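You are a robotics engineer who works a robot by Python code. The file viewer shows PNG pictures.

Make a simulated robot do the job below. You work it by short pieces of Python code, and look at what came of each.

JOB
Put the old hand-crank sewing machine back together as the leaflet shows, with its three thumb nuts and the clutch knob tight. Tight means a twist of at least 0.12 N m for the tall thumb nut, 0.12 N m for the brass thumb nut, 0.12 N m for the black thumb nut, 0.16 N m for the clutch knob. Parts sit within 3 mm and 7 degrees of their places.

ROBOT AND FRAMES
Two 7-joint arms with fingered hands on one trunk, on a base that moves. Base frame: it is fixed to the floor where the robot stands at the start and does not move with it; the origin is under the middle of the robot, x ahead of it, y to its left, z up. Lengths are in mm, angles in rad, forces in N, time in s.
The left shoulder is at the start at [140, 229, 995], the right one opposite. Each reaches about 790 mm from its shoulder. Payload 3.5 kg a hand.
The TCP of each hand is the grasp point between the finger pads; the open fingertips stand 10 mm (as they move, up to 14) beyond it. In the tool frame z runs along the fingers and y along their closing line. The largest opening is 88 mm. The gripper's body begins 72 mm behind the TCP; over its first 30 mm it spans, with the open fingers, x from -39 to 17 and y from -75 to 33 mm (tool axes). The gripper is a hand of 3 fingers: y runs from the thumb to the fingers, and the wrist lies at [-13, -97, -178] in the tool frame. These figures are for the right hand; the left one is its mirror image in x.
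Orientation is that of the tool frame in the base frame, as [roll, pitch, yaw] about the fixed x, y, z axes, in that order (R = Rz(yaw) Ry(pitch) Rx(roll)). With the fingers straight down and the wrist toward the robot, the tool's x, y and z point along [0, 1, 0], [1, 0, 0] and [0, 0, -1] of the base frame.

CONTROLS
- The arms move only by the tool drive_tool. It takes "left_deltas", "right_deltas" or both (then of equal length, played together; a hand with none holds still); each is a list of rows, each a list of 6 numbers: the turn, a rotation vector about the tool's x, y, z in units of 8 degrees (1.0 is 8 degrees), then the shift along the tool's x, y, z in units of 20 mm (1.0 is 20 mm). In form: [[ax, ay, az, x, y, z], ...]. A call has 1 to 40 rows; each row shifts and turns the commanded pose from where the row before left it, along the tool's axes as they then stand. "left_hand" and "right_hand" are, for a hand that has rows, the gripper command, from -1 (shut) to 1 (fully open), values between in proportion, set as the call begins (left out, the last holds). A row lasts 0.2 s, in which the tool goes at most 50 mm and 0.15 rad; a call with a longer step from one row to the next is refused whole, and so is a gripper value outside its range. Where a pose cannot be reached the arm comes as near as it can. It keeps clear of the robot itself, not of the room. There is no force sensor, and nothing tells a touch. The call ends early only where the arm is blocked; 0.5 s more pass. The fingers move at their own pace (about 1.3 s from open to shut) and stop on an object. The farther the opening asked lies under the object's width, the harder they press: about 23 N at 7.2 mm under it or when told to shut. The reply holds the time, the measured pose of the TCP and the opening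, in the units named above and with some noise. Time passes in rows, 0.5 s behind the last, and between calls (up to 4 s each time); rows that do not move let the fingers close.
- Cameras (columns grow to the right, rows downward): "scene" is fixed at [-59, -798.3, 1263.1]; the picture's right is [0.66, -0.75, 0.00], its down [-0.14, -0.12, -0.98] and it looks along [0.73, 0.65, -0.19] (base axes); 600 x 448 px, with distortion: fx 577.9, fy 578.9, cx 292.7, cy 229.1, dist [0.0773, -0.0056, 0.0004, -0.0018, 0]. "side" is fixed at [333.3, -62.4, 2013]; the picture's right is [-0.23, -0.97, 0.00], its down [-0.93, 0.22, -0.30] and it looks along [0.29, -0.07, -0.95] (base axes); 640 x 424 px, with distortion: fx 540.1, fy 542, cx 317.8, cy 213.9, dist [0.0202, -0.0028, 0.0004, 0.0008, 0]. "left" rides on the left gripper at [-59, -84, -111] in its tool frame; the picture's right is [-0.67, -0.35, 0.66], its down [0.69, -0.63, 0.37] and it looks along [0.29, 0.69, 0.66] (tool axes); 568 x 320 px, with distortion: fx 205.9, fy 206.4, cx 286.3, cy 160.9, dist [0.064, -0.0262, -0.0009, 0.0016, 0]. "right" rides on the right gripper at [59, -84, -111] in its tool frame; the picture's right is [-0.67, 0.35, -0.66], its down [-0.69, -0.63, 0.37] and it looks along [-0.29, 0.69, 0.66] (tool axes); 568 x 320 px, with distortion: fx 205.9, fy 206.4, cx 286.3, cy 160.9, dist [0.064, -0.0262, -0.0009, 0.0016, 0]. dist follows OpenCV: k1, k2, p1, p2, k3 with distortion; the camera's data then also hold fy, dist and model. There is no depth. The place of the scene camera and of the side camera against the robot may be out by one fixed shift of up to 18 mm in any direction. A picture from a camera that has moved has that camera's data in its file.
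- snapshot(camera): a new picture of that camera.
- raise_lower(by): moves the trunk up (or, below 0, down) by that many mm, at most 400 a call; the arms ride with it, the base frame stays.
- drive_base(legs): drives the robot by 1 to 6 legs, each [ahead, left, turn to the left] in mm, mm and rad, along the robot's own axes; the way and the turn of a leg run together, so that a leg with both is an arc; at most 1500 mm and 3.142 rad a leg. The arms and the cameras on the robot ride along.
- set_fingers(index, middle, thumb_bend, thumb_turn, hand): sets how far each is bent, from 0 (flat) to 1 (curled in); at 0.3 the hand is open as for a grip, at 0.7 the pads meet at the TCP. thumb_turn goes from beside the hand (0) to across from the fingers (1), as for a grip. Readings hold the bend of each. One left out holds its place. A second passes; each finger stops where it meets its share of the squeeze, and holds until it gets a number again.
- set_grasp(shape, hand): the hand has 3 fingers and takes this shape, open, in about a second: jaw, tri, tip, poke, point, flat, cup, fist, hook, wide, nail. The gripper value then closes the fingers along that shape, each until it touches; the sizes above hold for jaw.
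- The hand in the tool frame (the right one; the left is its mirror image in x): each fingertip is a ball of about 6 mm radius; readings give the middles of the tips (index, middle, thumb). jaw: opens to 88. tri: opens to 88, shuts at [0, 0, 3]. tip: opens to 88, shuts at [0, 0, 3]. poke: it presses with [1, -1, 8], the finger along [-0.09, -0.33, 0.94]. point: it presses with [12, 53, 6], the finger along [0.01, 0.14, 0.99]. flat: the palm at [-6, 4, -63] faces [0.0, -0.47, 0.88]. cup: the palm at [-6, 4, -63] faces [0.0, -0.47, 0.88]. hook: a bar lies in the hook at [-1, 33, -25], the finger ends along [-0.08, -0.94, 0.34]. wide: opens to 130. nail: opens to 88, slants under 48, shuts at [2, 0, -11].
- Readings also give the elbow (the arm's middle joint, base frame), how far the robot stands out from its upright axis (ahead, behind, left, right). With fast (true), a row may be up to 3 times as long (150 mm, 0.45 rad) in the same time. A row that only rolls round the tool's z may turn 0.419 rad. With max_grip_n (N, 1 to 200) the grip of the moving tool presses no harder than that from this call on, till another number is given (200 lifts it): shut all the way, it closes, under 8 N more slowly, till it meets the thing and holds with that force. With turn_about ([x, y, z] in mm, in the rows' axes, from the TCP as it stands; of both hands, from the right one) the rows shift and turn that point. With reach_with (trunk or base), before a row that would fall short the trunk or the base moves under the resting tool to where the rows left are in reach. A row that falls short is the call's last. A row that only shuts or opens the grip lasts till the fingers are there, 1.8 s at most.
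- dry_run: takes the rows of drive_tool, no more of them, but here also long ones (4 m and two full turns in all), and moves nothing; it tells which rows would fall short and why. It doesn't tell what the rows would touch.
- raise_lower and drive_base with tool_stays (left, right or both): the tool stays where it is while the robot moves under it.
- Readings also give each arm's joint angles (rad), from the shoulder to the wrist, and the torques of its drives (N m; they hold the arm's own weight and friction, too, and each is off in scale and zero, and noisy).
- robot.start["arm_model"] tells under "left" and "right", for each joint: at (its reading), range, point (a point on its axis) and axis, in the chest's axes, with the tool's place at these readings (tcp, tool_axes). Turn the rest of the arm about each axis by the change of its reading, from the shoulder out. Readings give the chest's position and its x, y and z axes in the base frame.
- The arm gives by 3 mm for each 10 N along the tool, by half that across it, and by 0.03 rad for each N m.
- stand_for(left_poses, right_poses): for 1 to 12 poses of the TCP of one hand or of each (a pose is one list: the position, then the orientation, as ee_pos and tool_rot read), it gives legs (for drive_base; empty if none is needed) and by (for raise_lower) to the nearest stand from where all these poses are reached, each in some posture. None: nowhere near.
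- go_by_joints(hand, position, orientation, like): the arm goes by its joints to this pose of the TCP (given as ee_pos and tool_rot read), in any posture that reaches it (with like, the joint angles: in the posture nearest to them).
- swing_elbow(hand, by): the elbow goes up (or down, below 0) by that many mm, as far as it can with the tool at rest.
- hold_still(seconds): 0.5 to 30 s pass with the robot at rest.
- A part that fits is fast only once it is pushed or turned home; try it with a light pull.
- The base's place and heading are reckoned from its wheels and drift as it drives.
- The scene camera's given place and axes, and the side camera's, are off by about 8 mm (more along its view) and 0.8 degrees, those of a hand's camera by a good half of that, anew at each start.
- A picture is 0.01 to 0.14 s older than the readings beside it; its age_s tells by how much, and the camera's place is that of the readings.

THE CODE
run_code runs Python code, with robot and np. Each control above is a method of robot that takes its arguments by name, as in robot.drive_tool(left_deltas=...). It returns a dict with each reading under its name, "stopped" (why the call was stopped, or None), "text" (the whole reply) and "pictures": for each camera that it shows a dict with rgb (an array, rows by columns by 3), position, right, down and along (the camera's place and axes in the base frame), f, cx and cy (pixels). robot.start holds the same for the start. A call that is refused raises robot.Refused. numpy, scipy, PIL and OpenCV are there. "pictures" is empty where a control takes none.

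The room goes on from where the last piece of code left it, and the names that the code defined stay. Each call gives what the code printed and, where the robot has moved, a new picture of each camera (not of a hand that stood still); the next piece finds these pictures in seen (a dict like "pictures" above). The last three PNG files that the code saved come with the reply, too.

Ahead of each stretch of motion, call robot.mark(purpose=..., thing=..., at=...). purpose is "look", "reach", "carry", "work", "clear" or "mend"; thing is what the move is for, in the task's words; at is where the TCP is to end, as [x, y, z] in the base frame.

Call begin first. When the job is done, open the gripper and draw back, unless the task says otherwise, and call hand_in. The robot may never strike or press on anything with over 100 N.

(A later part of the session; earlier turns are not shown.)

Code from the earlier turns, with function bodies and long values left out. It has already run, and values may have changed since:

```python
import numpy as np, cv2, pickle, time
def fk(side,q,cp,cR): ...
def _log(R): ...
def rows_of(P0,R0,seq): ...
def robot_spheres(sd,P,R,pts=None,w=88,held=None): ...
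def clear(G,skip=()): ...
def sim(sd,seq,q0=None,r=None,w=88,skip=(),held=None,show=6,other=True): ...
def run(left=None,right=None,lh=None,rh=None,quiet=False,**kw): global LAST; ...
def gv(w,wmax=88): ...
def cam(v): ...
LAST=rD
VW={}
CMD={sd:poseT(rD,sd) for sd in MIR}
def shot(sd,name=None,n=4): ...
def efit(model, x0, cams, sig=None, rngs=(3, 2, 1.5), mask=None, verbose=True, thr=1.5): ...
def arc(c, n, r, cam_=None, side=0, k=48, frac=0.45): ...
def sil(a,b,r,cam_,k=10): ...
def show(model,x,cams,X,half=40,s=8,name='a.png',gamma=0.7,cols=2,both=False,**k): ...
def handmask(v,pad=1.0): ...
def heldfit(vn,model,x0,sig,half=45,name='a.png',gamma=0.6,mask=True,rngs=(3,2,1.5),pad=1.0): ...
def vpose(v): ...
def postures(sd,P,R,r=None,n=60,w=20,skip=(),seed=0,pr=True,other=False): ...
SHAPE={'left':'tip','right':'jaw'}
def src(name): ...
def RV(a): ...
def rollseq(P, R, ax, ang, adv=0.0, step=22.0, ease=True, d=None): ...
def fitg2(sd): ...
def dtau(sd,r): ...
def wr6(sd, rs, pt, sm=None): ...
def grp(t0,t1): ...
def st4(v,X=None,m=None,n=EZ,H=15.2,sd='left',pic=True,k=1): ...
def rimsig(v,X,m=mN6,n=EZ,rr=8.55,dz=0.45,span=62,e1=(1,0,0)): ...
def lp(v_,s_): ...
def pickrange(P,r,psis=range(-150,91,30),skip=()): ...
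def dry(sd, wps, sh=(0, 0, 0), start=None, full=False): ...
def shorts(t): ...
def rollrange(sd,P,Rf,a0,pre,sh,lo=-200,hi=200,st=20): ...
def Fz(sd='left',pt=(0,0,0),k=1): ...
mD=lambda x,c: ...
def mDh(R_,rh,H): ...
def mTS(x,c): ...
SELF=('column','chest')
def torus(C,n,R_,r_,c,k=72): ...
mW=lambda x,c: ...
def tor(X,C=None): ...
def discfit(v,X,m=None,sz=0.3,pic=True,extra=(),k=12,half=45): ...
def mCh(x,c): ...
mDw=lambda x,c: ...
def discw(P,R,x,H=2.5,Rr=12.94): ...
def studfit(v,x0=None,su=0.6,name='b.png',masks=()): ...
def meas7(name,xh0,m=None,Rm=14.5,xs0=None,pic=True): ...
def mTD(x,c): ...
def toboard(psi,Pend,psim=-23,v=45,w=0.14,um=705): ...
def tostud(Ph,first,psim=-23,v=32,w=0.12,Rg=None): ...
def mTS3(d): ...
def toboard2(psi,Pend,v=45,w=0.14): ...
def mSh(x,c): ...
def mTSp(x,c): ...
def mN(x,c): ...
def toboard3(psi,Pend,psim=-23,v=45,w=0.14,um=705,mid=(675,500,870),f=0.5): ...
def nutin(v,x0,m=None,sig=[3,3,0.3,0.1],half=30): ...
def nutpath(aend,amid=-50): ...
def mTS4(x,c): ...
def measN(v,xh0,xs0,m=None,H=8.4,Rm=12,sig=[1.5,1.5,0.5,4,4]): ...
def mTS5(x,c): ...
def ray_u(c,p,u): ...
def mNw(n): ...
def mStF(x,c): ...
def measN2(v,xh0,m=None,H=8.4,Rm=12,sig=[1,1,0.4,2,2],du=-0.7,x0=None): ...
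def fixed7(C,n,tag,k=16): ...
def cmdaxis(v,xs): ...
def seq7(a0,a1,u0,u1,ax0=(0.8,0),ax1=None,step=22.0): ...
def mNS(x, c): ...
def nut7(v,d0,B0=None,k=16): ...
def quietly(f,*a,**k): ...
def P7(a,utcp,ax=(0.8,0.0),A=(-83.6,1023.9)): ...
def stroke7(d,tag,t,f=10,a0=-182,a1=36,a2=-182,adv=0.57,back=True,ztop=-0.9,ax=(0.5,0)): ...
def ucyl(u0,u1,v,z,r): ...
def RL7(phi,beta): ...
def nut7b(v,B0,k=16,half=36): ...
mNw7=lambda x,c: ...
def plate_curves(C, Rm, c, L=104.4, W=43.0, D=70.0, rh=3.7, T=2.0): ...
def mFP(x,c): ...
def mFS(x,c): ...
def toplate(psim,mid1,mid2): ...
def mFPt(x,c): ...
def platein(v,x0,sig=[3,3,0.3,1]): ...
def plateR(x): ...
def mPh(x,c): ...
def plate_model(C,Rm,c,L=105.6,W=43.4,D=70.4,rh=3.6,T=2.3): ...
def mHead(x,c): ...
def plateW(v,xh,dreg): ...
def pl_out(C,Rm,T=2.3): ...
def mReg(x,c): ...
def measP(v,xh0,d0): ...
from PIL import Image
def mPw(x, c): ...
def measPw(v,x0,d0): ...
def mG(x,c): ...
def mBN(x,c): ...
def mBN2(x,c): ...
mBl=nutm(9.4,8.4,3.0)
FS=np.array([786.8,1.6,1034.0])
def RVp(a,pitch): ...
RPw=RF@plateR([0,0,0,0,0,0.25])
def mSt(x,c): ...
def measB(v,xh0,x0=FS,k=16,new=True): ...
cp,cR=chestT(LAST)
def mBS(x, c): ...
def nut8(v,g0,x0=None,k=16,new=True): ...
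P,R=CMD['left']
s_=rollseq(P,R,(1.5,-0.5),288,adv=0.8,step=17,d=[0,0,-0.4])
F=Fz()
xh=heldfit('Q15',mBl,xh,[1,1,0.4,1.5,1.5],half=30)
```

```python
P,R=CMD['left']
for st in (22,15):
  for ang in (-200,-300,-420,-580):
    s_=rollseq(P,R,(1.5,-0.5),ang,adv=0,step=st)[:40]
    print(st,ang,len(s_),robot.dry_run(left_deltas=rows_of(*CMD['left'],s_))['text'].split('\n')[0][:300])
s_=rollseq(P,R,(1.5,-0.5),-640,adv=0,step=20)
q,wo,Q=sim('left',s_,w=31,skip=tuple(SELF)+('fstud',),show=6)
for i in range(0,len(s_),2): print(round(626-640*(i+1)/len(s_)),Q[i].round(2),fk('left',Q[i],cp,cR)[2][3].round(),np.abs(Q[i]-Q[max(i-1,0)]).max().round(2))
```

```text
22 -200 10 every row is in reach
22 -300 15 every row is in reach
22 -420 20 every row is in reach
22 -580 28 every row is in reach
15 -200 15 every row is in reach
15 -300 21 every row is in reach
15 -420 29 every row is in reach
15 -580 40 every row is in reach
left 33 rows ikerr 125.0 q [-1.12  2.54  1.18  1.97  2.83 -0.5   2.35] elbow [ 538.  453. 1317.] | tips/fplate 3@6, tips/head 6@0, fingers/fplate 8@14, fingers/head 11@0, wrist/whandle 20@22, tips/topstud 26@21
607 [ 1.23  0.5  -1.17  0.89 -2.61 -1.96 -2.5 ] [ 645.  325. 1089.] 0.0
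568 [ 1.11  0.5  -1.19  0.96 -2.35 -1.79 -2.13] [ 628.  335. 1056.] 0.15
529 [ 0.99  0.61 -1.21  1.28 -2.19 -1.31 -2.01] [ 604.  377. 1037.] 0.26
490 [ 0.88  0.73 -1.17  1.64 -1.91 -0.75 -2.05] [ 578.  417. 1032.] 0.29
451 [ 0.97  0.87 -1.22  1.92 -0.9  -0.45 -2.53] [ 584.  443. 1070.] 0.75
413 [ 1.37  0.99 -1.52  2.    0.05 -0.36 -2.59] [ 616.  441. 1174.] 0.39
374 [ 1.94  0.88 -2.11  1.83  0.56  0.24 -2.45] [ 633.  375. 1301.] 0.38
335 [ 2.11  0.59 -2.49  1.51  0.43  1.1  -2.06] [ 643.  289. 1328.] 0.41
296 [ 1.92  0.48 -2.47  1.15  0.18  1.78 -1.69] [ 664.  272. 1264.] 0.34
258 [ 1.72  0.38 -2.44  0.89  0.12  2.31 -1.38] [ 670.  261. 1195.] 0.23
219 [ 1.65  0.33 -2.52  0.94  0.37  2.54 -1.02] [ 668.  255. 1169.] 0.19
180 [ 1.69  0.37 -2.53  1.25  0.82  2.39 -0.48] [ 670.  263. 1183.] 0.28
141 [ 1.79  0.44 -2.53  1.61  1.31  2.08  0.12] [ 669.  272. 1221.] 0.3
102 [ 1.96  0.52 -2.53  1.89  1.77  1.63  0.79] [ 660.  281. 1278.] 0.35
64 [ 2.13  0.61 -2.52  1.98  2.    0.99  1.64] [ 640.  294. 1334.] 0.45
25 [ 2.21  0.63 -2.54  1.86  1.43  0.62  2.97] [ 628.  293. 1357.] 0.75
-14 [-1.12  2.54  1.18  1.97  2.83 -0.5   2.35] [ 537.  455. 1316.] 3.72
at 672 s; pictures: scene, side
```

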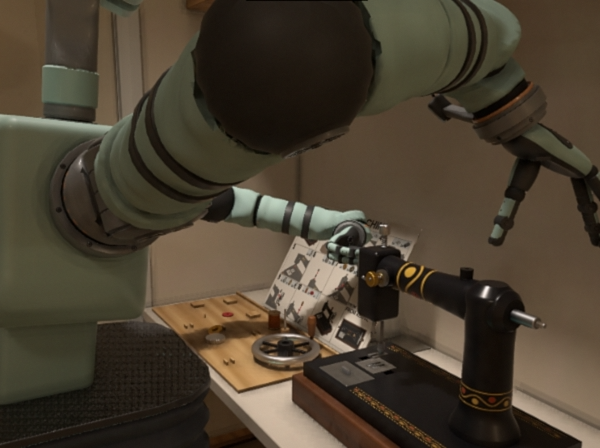

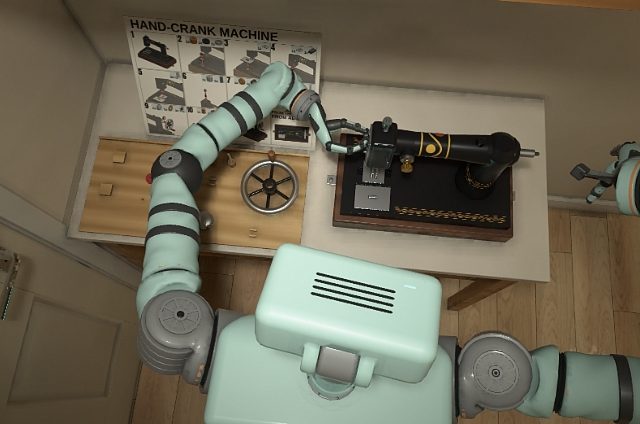

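```python
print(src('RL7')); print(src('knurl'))
NC=np.array([786.8,-7.85+6.3,1034.0])
def RL8(phi,beta,sx=1):
    # hand comes from radial direction phi (0 front, 90 top, 180 back, -90 below), tilted beta toward +v; sx=+1: tool x toward -v
    rad=np.array([-np.cos(np.radians(phi)),0,np.sin(np.radians(phi))]); b=np.radians(beta)
    z=-(rad*np.cos(b)+np.array([0,1.,0])*np.sin(b)); x=sx*(np.array([0,-1.,0])*np.cos(b)+rad*np.sin(b)); return np.c_[x,np.cross(z,x),z]
SH0=SHAPE['left']; SHAPE['left']='tip'
for sx in (1,-1):
  for phi in (-30,0,30,60,90,120):
    R=RL8(phi,25,sx); P=NC-R@np.array([0,0,2.0])
    o=postures('left',P,R,skip=tuple(SELF)+('fstud',),w=19,pr=False,n=30)
    cl=clear(robot_spheres('left',P,R,None,19),tuple(SELF)+('fstud',))
    print('sx',sx,'phi',phi,'y',R[:,1].round(2),[(k,round(v,1)) for k,v in sorted(cl.items(),key=lambda kv:kv[1])[:4]])
    for q,lim,clr,k,e in o[::max(1,len(o)//4)]:
        if clr>5: print('    ',q.round(2),e.round(),round(lim,2))
SHAPE['left']=SH0
```

```text
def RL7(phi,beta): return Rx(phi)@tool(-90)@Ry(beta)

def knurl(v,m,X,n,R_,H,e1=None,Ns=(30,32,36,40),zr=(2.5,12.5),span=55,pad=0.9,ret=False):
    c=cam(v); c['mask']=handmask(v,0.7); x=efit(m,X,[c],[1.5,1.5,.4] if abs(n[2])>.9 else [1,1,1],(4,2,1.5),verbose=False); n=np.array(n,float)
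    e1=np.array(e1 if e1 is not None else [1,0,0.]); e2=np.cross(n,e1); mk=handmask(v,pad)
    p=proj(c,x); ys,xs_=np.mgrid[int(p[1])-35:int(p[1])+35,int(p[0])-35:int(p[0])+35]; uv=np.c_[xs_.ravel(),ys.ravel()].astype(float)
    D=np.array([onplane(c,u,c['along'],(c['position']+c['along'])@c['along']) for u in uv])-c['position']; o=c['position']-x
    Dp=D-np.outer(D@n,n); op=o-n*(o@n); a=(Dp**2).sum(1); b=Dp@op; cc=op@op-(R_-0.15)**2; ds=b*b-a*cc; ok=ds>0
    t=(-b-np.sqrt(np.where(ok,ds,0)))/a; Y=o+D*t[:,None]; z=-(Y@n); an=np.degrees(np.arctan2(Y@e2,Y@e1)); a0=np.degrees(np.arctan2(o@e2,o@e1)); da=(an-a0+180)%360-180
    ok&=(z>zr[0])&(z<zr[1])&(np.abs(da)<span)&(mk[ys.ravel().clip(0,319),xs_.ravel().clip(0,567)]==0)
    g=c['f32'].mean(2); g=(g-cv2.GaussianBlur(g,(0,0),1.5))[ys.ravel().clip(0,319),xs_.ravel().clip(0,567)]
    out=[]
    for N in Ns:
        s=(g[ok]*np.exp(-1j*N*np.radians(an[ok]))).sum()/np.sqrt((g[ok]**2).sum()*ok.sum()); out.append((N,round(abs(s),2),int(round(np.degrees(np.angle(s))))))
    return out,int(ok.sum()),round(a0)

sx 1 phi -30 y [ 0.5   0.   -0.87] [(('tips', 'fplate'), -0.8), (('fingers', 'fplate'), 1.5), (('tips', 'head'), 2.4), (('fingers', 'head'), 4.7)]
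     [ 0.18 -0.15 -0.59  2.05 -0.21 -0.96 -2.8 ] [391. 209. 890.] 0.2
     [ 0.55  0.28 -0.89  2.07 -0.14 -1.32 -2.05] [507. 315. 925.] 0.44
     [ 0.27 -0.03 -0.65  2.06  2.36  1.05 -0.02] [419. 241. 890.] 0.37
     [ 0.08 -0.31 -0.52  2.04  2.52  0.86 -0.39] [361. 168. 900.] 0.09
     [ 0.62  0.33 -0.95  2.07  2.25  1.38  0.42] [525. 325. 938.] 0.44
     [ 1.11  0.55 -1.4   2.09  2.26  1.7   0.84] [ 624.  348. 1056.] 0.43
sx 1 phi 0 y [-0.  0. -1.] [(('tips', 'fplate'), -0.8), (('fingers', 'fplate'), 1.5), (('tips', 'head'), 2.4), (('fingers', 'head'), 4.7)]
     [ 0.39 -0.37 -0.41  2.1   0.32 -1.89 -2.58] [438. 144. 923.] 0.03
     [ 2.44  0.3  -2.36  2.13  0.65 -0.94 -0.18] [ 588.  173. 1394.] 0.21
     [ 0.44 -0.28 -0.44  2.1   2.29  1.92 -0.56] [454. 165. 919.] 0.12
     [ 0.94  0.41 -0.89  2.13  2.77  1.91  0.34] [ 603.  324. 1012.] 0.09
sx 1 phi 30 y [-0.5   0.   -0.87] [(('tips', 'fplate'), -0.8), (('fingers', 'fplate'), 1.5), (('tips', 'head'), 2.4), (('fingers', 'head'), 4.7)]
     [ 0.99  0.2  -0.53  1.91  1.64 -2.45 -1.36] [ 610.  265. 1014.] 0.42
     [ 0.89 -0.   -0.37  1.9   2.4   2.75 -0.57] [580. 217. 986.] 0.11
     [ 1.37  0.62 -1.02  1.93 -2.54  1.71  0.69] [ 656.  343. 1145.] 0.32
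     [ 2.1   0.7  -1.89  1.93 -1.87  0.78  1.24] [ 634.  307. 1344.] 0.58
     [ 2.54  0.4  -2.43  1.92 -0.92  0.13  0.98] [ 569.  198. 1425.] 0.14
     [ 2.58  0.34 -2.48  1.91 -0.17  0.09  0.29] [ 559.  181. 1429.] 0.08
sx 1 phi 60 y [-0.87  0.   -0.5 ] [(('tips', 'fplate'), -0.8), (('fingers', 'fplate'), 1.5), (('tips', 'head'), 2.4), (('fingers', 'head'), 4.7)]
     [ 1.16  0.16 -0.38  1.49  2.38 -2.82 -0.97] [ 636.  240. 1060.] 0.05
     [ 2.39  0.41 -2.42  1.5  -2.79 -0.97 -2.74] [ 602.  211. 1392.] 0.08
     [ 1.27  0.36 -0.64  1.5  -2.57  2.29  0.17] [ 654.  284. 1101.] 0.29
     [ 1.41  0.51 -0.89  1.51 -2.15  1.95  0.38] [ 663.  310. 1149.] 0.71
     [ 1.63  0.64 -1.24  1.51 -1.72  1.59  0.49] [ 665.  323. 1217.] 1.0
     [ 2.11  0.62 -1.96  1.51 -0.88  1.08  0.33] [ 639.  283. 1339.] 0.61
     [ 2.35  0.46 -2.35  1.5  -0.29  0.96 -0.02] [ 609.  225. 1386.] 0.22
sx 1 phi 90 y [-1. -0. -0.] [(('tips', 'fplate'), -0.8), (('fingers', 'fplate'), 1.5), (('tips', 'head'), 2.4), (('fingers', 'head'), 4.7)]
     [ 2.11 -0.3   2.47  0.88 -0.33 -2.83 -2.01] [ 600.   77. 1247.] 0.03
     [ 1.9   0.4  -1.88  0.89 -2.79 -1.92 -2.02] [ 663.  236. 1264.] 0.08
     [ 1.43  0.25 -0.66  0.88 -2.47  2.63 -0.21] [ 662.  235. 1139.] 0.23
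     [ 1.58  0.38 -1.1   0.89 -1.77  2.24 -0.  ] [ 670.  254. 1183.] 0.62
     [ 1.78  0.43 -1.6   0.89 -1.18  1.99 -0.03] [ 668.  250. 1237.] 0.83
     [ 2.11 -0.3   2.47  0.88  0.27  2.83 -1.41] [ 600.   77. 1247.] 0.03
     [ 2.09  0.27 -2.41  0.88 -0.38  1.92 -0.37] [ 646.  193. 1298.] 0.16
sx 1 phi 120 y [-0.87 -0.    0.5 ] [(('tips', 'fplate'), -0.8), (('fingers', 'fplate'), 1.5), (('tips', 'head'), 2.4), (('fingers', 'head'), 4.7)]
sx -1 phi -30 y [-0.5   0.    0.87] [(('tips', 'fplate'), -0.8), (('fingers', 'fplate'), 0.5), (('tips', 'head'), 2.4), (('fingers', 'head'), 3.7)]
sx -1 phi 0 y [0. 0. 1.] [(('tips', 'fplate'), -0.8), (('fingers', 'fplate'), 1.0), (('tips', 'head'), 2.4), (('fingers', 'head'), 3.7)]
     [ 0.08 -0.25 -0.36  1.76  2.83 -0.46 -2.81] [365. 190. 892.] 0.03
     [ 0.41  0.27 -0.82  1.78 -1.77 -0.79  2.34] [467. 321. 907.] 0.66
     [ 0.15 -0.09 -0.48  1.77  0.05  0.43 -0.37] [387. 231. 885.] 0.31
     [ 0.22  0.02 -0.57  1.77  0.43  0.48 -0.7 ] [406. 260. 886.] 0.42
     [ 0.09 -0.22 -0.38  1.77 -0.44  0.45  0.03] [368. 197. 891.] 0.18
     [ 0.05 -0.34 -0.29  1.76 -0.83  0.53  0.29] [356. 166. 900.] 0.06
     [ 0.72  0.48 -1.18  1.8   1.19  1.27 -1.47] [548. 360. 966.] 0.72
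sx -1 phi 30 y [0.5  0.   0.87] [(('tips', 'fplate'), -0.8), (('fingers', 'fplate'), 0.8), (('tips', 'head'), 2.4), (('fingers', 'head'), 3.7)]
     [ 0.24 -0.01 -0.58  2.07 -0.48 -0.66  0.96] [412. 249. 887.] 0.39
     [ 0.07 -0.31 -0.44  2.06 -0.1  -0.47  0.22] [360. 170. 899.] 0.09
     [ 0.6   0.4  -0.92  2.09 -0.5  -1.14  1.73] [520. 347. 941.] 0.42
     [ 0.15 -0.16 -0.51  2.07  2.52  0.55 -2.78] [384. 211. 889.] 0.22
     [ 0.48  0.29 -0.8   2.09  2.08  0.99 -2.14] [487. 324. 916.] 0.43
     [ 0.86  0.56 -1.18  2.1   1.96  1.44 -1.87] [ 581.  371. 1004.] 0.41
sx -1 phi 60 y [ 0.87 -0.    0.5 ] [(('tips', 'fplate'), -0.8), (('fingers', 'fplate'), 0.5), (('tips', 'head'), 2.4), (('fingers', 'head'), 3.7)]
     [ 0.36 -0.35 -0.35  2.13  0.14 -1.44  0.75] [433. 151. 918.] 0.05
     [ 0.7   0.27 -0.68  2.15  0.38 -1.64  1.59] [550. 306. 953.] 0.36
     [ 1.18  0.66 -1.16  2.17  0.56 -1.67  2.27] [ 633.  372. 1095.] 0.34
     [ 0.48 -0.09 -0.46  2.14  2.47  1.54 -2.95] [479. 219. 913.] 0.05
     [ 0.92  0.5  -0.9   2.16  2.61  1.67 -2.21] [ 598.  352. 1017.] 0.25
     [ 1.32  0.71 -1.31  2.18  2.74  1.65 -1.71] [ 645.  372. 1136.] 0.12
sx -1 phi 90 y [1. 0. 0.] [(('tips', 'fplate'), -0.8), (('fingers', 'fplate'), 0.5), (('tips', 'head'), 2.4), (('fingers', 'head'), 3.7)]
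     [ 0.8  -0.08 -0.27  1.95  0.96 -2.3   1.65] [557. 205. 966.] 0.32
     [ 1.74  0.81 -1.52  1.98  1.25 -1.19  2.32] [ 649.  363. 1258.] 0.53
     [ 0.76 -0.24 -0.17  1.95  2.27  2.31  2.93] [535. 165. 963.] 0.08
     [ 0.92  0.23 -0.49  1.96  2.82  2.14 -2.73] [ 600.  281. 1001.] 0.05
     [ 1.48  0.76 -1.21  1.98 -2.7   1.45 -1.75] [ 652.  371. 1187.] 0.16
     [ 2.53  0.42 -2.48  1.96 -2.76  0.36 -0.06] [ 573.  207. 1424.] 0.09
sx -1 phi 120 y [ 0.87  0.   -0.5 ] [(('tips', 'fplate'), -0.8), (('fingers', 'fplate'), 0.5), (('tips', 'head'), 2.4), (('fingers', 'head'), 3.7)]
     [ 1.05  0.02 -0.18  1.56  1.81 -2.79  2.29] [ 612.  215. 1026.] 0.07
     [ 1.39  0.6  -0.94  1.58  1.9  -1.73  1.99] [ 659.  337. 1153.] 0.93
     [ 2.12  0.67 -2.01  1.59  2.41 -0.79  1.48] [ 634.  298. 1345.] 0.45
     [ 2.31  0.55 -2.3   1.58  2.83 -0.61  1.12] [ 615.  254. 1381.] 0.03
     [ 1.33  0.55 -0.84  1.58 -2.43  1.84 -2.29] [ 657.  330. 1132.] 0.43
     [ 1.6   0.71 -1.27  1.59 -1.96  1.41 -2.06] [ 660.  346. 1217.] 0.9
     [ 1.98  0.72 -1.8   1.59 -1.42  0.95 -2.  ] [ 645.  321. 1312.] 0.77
at 672 s; pictures: none, as the robot has not moved
```

```python
P,R=CMD['left']; AX8=P+R@np.array([1.5,-0.5,0]); print(AX8)
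def P8(a,vt,ax=(1.0,0),A=None):
    A=AX8 if A is None else A; R=RV(a); return np.array([A[0],vt,A[2]])-R@np.array([ax[0],ax[1],0]),R
def seq8(a0,a1,v0,v1,ax0=(1.0,0),ax1=None,step=20.0,out=0,A0=None,A1=None):
    n=int(np.ceil(abs(a1-a0)/step+0.8)); st=np.ones(n); st[0]=st[-1]=0.6; s=np.cumsum(st)/st.sum(); ax1=ax0 if ax1 is None else ax1
    A0=AX8 if A0 is None else A0; A1=A0 if A1 is None else A1
    return [P8(a0+t*(a1-a0),v0+t*(v1-v0)+min(out,(i+1)*0.9,(n-1-i)*0.9),np.array(ax0)+min(1,2*t)*(np.array(ax1)-ax0),A0+t*(A1-A0)) for i,t in enumerate(s)]
print(np.degrees(_log(RV(626)@R.T)).round(2),P)
A1=np.array([790.2,0,1033.9])
s_=[(P,R)]+seq8(626,60,P[1],P[1]+1.0,(1.5,-0.5),(1.0,0),21,out=3.5,A1=A1)
print(len(s_),robot.dry_run(left_deltas=rows_of(*CMD['left'],s_))['text'].split('\n')[0][:300])
r=run(left=s_,lh=gv(34),max_grip_n=30); print(Fz()); AX8=A1
x8,t8=nut8('Q16',10.4,FS)
```

```text
[ 789.58    4.5  1034.01]
[ 0. -0. -0.] [ 788.97    4.5  1032.55]
29 every row is in reach
NOTE ["left joints allow a turn about the tool's z of: [6.283, -1.745]"]
left P [ 787.7    4.  1034.2] err [-3.  -1.5 -0.6] rot [ 0.   0.3 -0.2] w 34.1 q [ 1.89  0.84 -2.19  2.01  2.15  0.74  1.31] elb [ 643.  368. 1288.] stop None
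[-0.3  0.9  0.7]
Q16 ee-cmd [-3.  -1.5 -0.6] cam-cmd [-3.1 -2.2 -0.5] rot [ 0.02  0.35 -0.15]
fit [ 786.32    2.31 1033.95   11.96] +- [0.24 0.62 0.4  0.36] n 116 med px 0.32
gap 3.56 nut top in tool [ 0.92 -0.99 -1.19] cmd that centres the TCP on the nut top [ 789.38    6.69 1034.46] [[-4.9, 22.3, 3.1], [10.3, 22.6, 3.5], [-0.1, -24.2, 1.7]]
at 679 s; pictures: scene, left, side, a.png
```

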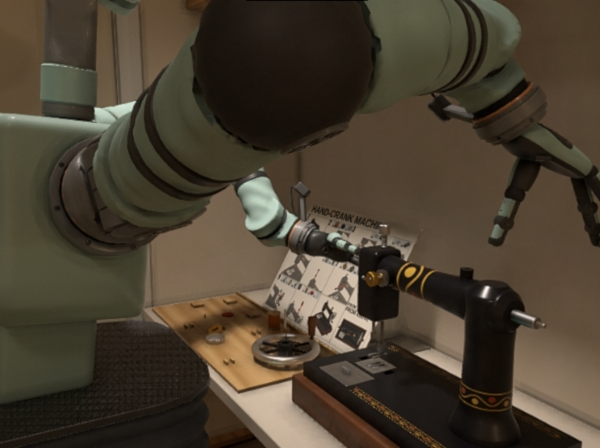

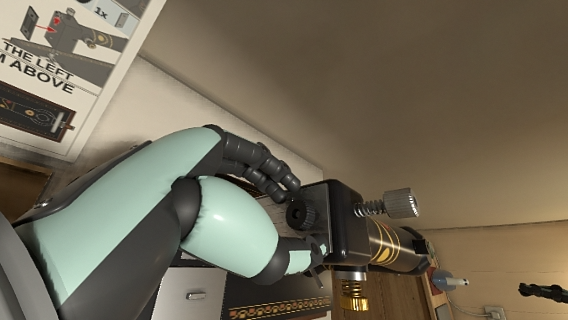

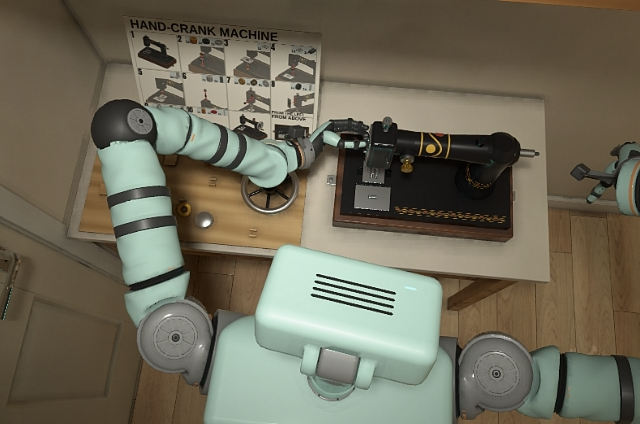

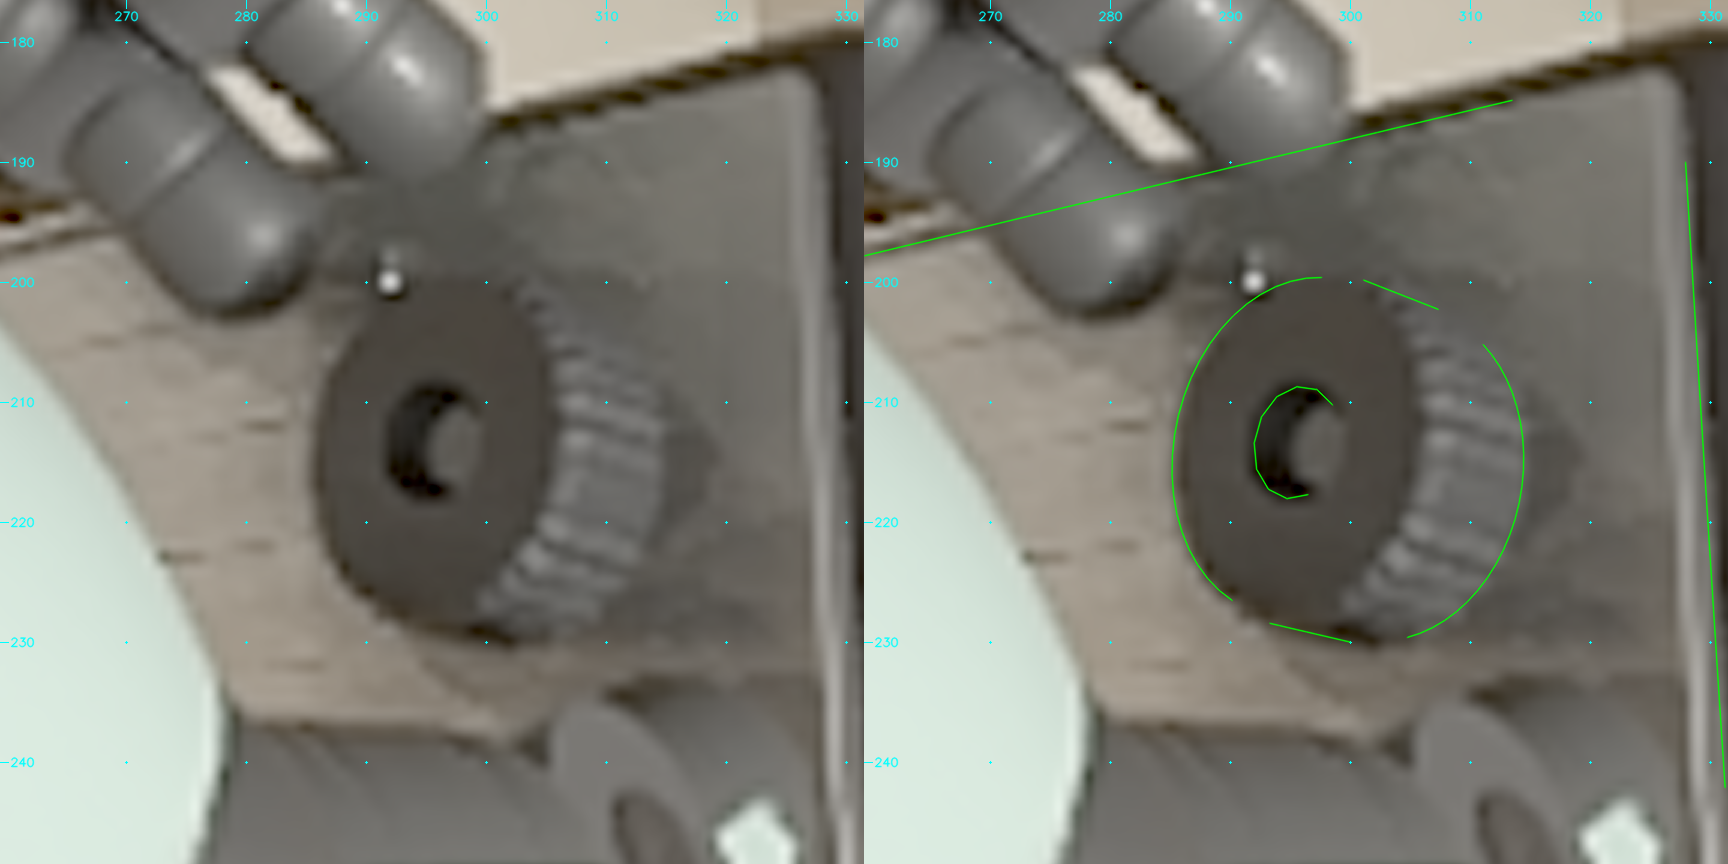

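```python
P,R=CMD['left']
s_=seq8(60,338,P[1],P[1]-0.6,(1.0,0),(1.0,0),19)
print(len(s_),robot.dry_run(left_deltas=rows_of(*CMD['left'],s_))['text'].split('\n')[0][:300])
r=run(left=[CMD['left']],lh=-1,max_grip_n=10,quiet=True); print('closed',r['left_fingertips'])
r=run(left=s_); print(Fz(),r['left_fingertips'])
x8,t8=nut8('Q17',9.5)
```

```text
16 every row is in reach
NOTE ["left joints allow a turn about the tool's z of: [6.283, -1.745]"]
closed [[-4.6, 11.9, 2.9], [8.6, 10.5, 3.3], [-1.4, -13.5, 2.1]]
NOTE ["left joints allow a turn about the tool's z of: [4.887, -6.283]"]
left P [ 789.2    2.8 1033.8] err [-1.9 -2.1  0.3] rot [-0.  -0.2 -0.2] w 14.0 q [ 1.63  0.89 -1.66  1.58 -0.59  0.9  -1.26] elb [ 643.  393. 1224.] stop None
[ 4.  -2.1 -2.4] [[-5.2, 10.7, 3.5], [9.1, 11.4, 3.4], [-0.9, -13.1, 1.3]]
Q17 ee-cmd [-1.9 -2.1  0.3] cam-cmd [-1.4 -1.6  0.1] rot [-0.1  -0.26 -0.26]
fit [ 784.79    0.8  1033.53    8.8 ] +- [0.19 0.3  0.21 0.45] n 140 med px 0.14
gap 0.40 nut top in tool [4.24 1.89 2.94] cmd that centres the TCP on the nut top [ 786.49    1.96 1033.36] [[-5.2, 10.7, 3.5], [9.1, 11.4, 3.4], [-0.9, -13.1, 1.3]]
at 684 s; pictures: scene, left, side, a.png
```

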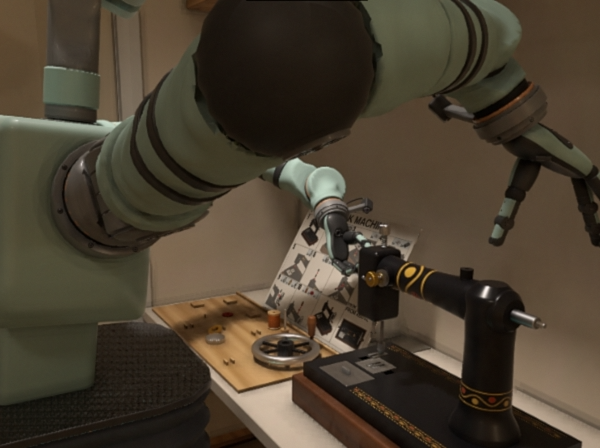

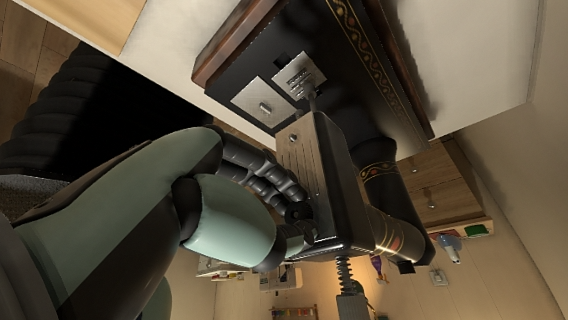

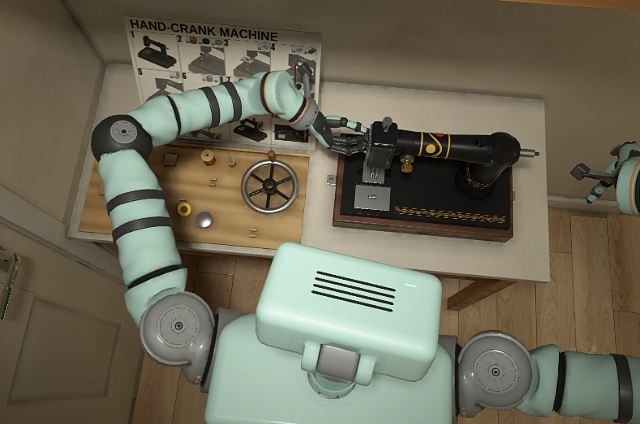

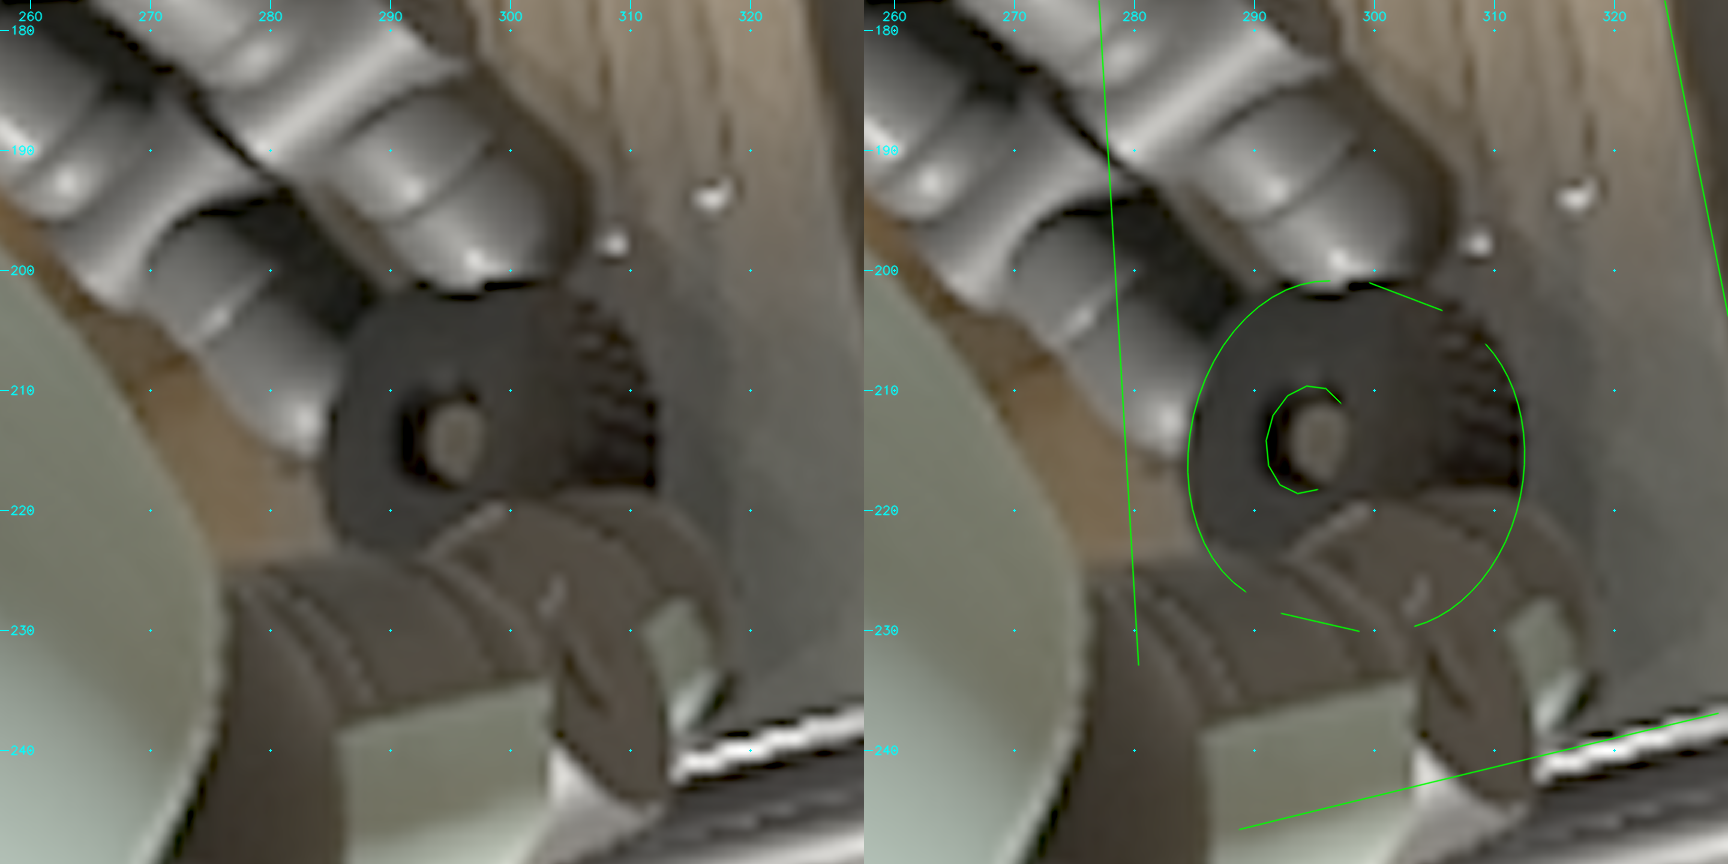

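```python
P,R=CMD['left']; A1=AX8+[-1.0,0,-0.3]
s_=seq8(338,470,P[1],P[1]-0.2,(1.0,0),(1.0,0),17,A1=A1); AX8=A1
print(len(s_),robot.dry_run(left_deltas=rows_of(*CMD['left'],s_))['text'].split('\n')[0][:300])
r=run(left=s_); print(Fz(),r['left_fingertips'])
x8,t8=nut8('Q18',9.5,FS)
```

```text
9 every row is in reach
NOTE ["left joints allow a turn about the tool's z of: [2.618, -6.283]"]
left P [ 785.3    4.7 1035.8] err [-3.5  0.   1.3] rot [ 0.3 -0.1 -0.3] w 11.8 q [ 1.67  0.74 -2.18  1.86 -0.75 -1.41 -1.82] elb [ 657.  360. 1214.] stop None
[ 1.  -0.4  1. ] [[-5.2, 10.7, 3.5], [9.4, 11.4, 4.5], [1.4, -12.7, 1.8]]
Q18 ee-cmd [-3.5  0.   1.3] cam-cmd [-3.4 -1.4  0.4] rot [ 0.23 -0.23 -0.41]
fit [ 787.36    1.78 1034.25   10.06] +- [0.21 0.34 0.14 0.38] n 120 med px 0.16
gap 1.66 nut top in tool [1.74 1.48 1.63] cmd that centres the TCP on the nut top [ 790.84    3.07 1033.41] [[-5.2, 10.7, 3.5], [9.4, 11.4, 4.5], [1.4, -12.7, 1.8]]
at 686 s; pictures: scene, left, side, a.png
```

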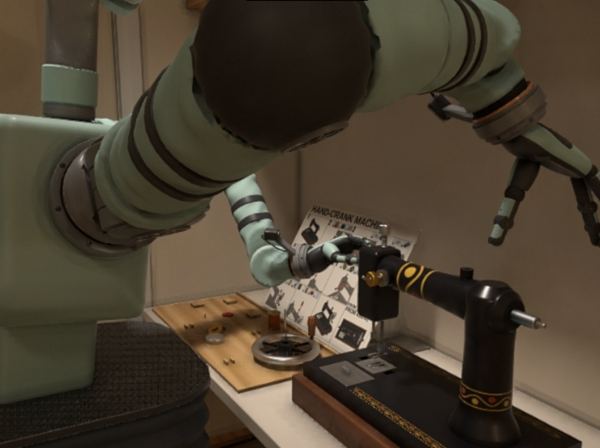

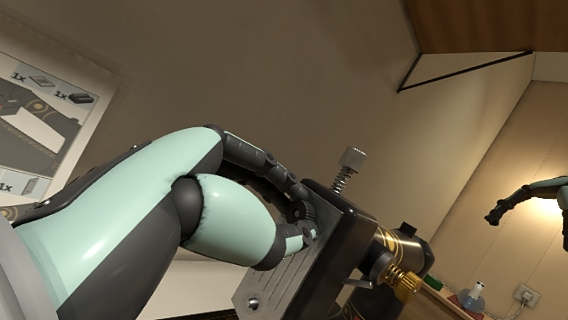

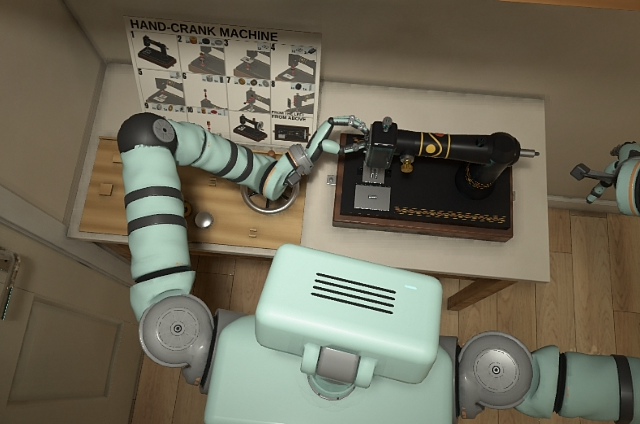

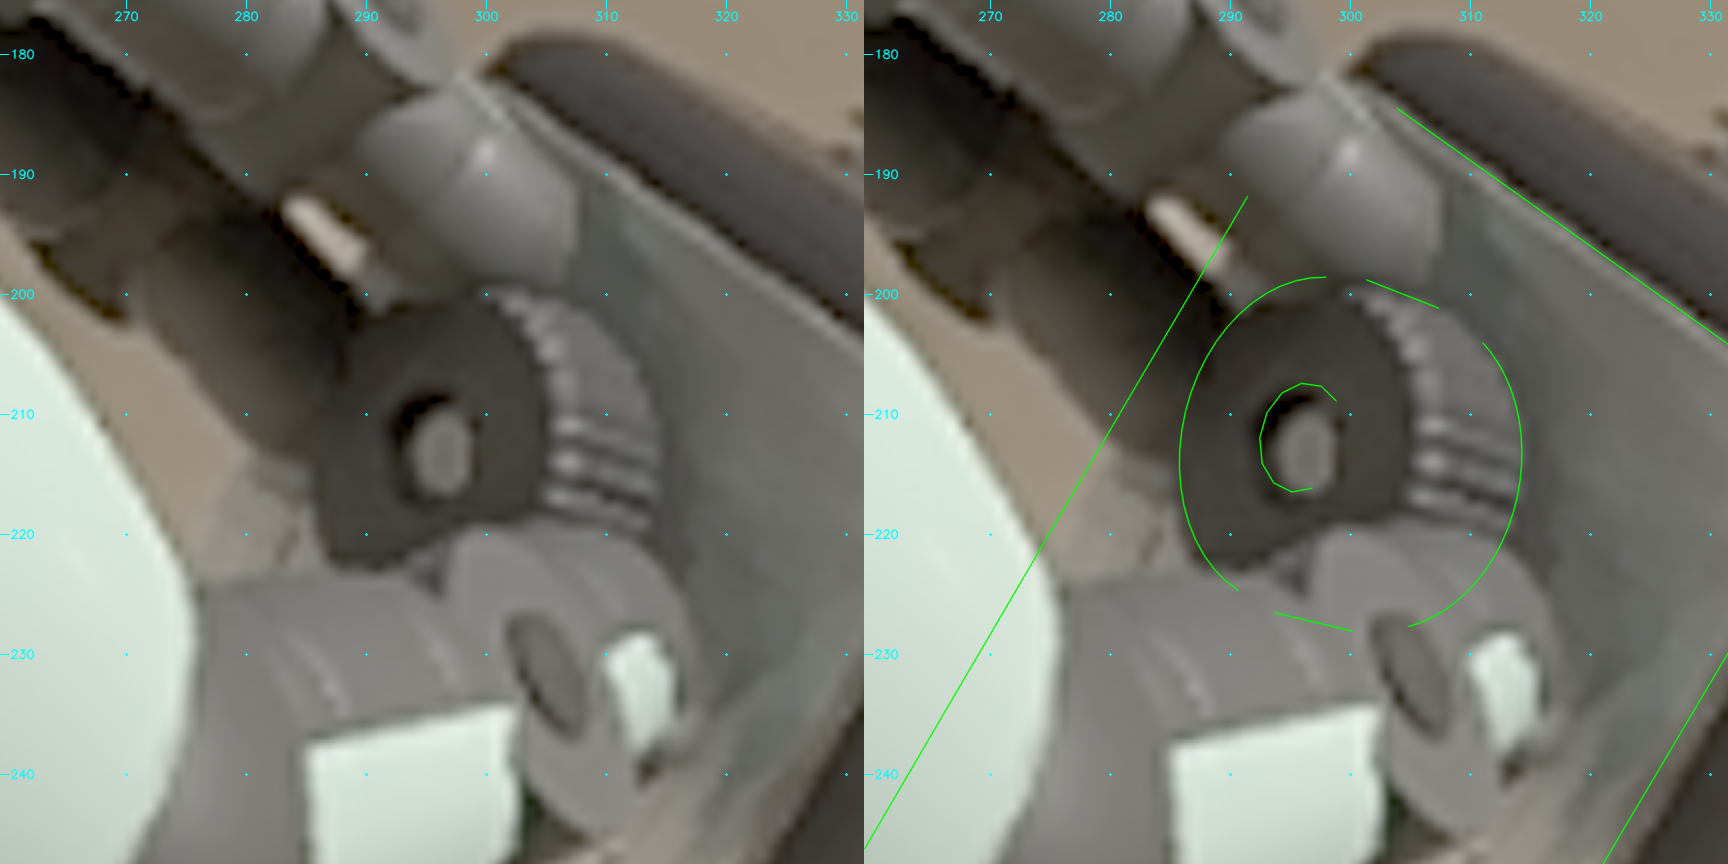

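```python
P,R=CMD['left']; A1=AX8+[0.6,0,0]
s_=seq8(470,606,P[1]-0.6,P[1]-1.3,(1.0,0),(1.0,0),17,A1=A1); AX8=A1
print(len(s_),robot.dry_run(left_deltas=rows_of(*CMD['left'],s_))['text'].split('\n')[0][:300])
q,wo,Q=sim('left',s_,w=14,skip=tuple(SELF)+('fstud',),show=6)
r=run(left=s_); print(Fz(),r['left_fingertips'])
x8,t8=nut8('Q19',9.2,FS)
```

```text
9 every row is in reach
left 9 rows ikerr 0.2 q [ 1.63  0.41 -2.27  0.85 -1.39 -2.29 -2.64] elbow [ 669.  272. 1173.] | tips/fplate 2@8, tips/head 5@8, fingers/fplate 6@8, fingers/head 9@8, wrist/whandle 21@4, tips/topstud 25@6
NOTE ["left joints allow a turn about the tool's z of: [0.175, -6.283]"]
left P [ 785.2    2.  1032.4] err [-4.1 -1.4 -0.3] rot [ 0.1 -0.4 -0.3] w 14.8 q [ 1.62  0.45 -2.21  0.91 -1.51 -2.22 -2.69] elb [ 674.  282. 1176.] stop None
[-1.4  0.7 -1.2] [[-5.3, 11.5, 2.8], [8.9, 11.6, 3.1], [0.1, -12.5, 1.9]]
Q19 ee-cmd [-4.1 -1.4 -0.3] cam-cmd [-3.2 -0.4 -1.2] rot [ 0.16 -0.25 -0.32]
fit [ 785.48    3.32 1034.03    7.11] +- [0.1  0.28 0.07 0.41] n 172 med px 0.18
gap -1.29 nut top in tool [1.8  1.06 1.5 ] cmd that centres the TCP on the nut top [ 789.16    1.9  1034.76] [[-5.3, 11.5, 2.8], [8.9, 11.6, 3.1], [0.1, -12.5, 1.9]]
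at 689 s; pictures: scene, left, side, a.png
```

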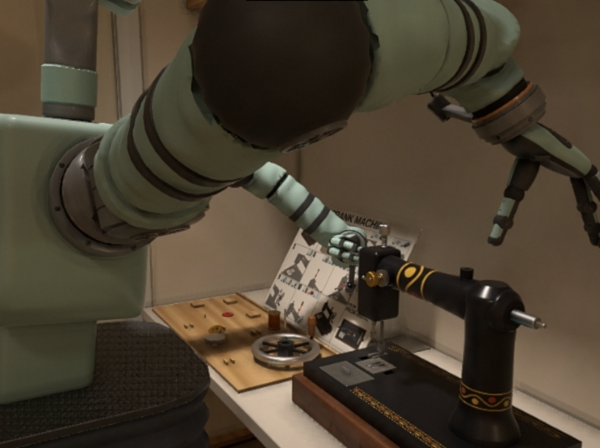

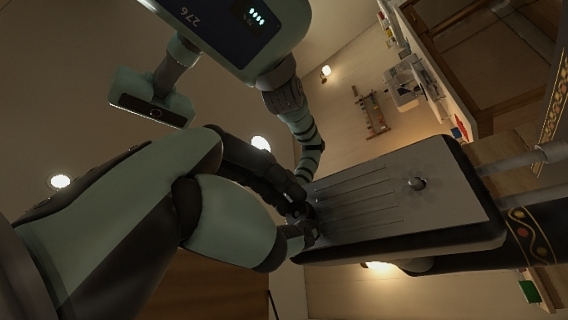

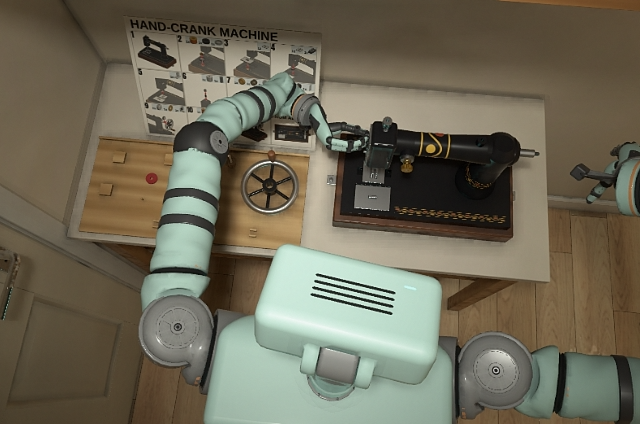

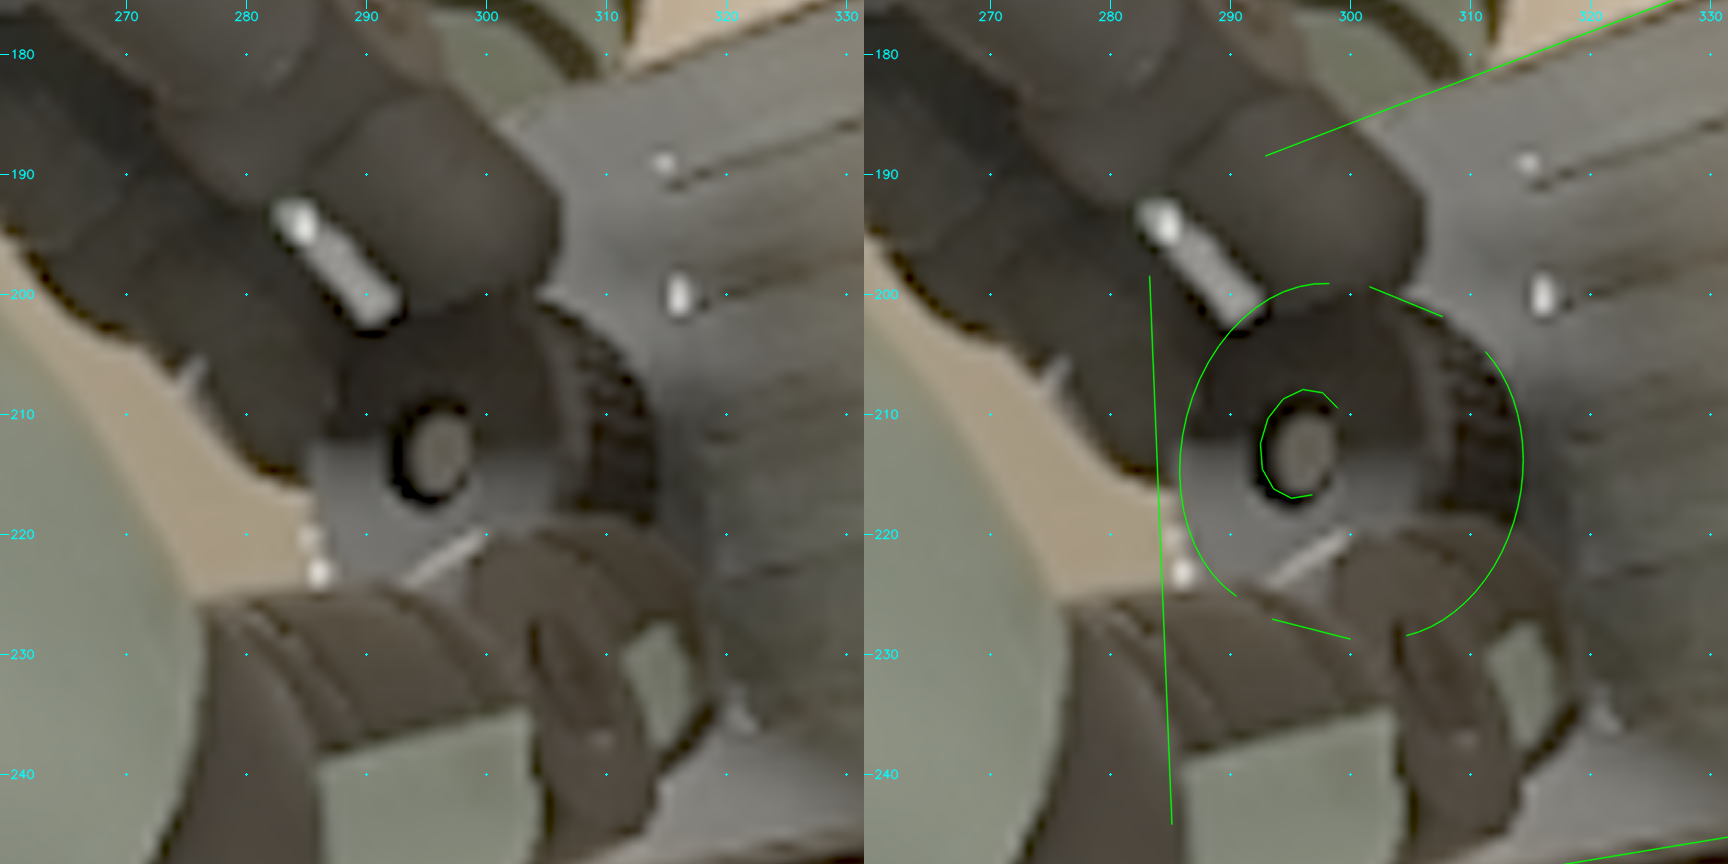

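```python
ims=[]
for k in ('Q13','Q14','Q15','Q16','Q17','Q18','Q19'):
    f=VW[k]['f32'][203:224,285:306].mean(2); f=(f-f.min())/(np.percentile(f,97)-f.min())
    im=cv2.resize((np.clip(f,0,1)**0.7*255).astype(np.uint8),None,fx=22,fy=22,interpolation=cv2.INTER_CUBIC); im=np.dstack([im]*3).copy()
    cv2.putText(im,k,(5,25),cv2.FONT_HERSHEY_SIMPLEX,0.8,(255,255,0),2); ims.append(im)
ims.append(np.zeros_like(ims[0]))
Image.fromarray(np.vstack([np.hstack(ims[:4]),np.hstack(ims[4:])])).save('a.png')
np.set_printoptions(linewidth=200)
for k,row in (('Q14',213),('Q15',214),('Q16',213),('Q17',214),('Q18',213),('Q19',213)): print(k,VW[k]['f32'][row,288:303].mean(1).round().astype(int))
```

```text
Q14 [12 12 13 12  2  1  1  1  2  8  8  9 15 13 12]
Q15 [30 30 33 24  4  1  1  5 16 19 18 20 30 29 29]
Q16 [21 22 22 21  8  6  5  9 27 33 30 30 20 19 19]
Q17 [13 12  7  0  0 10 32 29 27 29 16 13 12 10 10]
Q18 [14 14 15 15  8  5 27 52 46 46 50 18 16 16 16]
Q19 [18 18 18 17  3  0 17 36 32 33 35 14 10 11 12]
at 689 s; pictures: a.png
```

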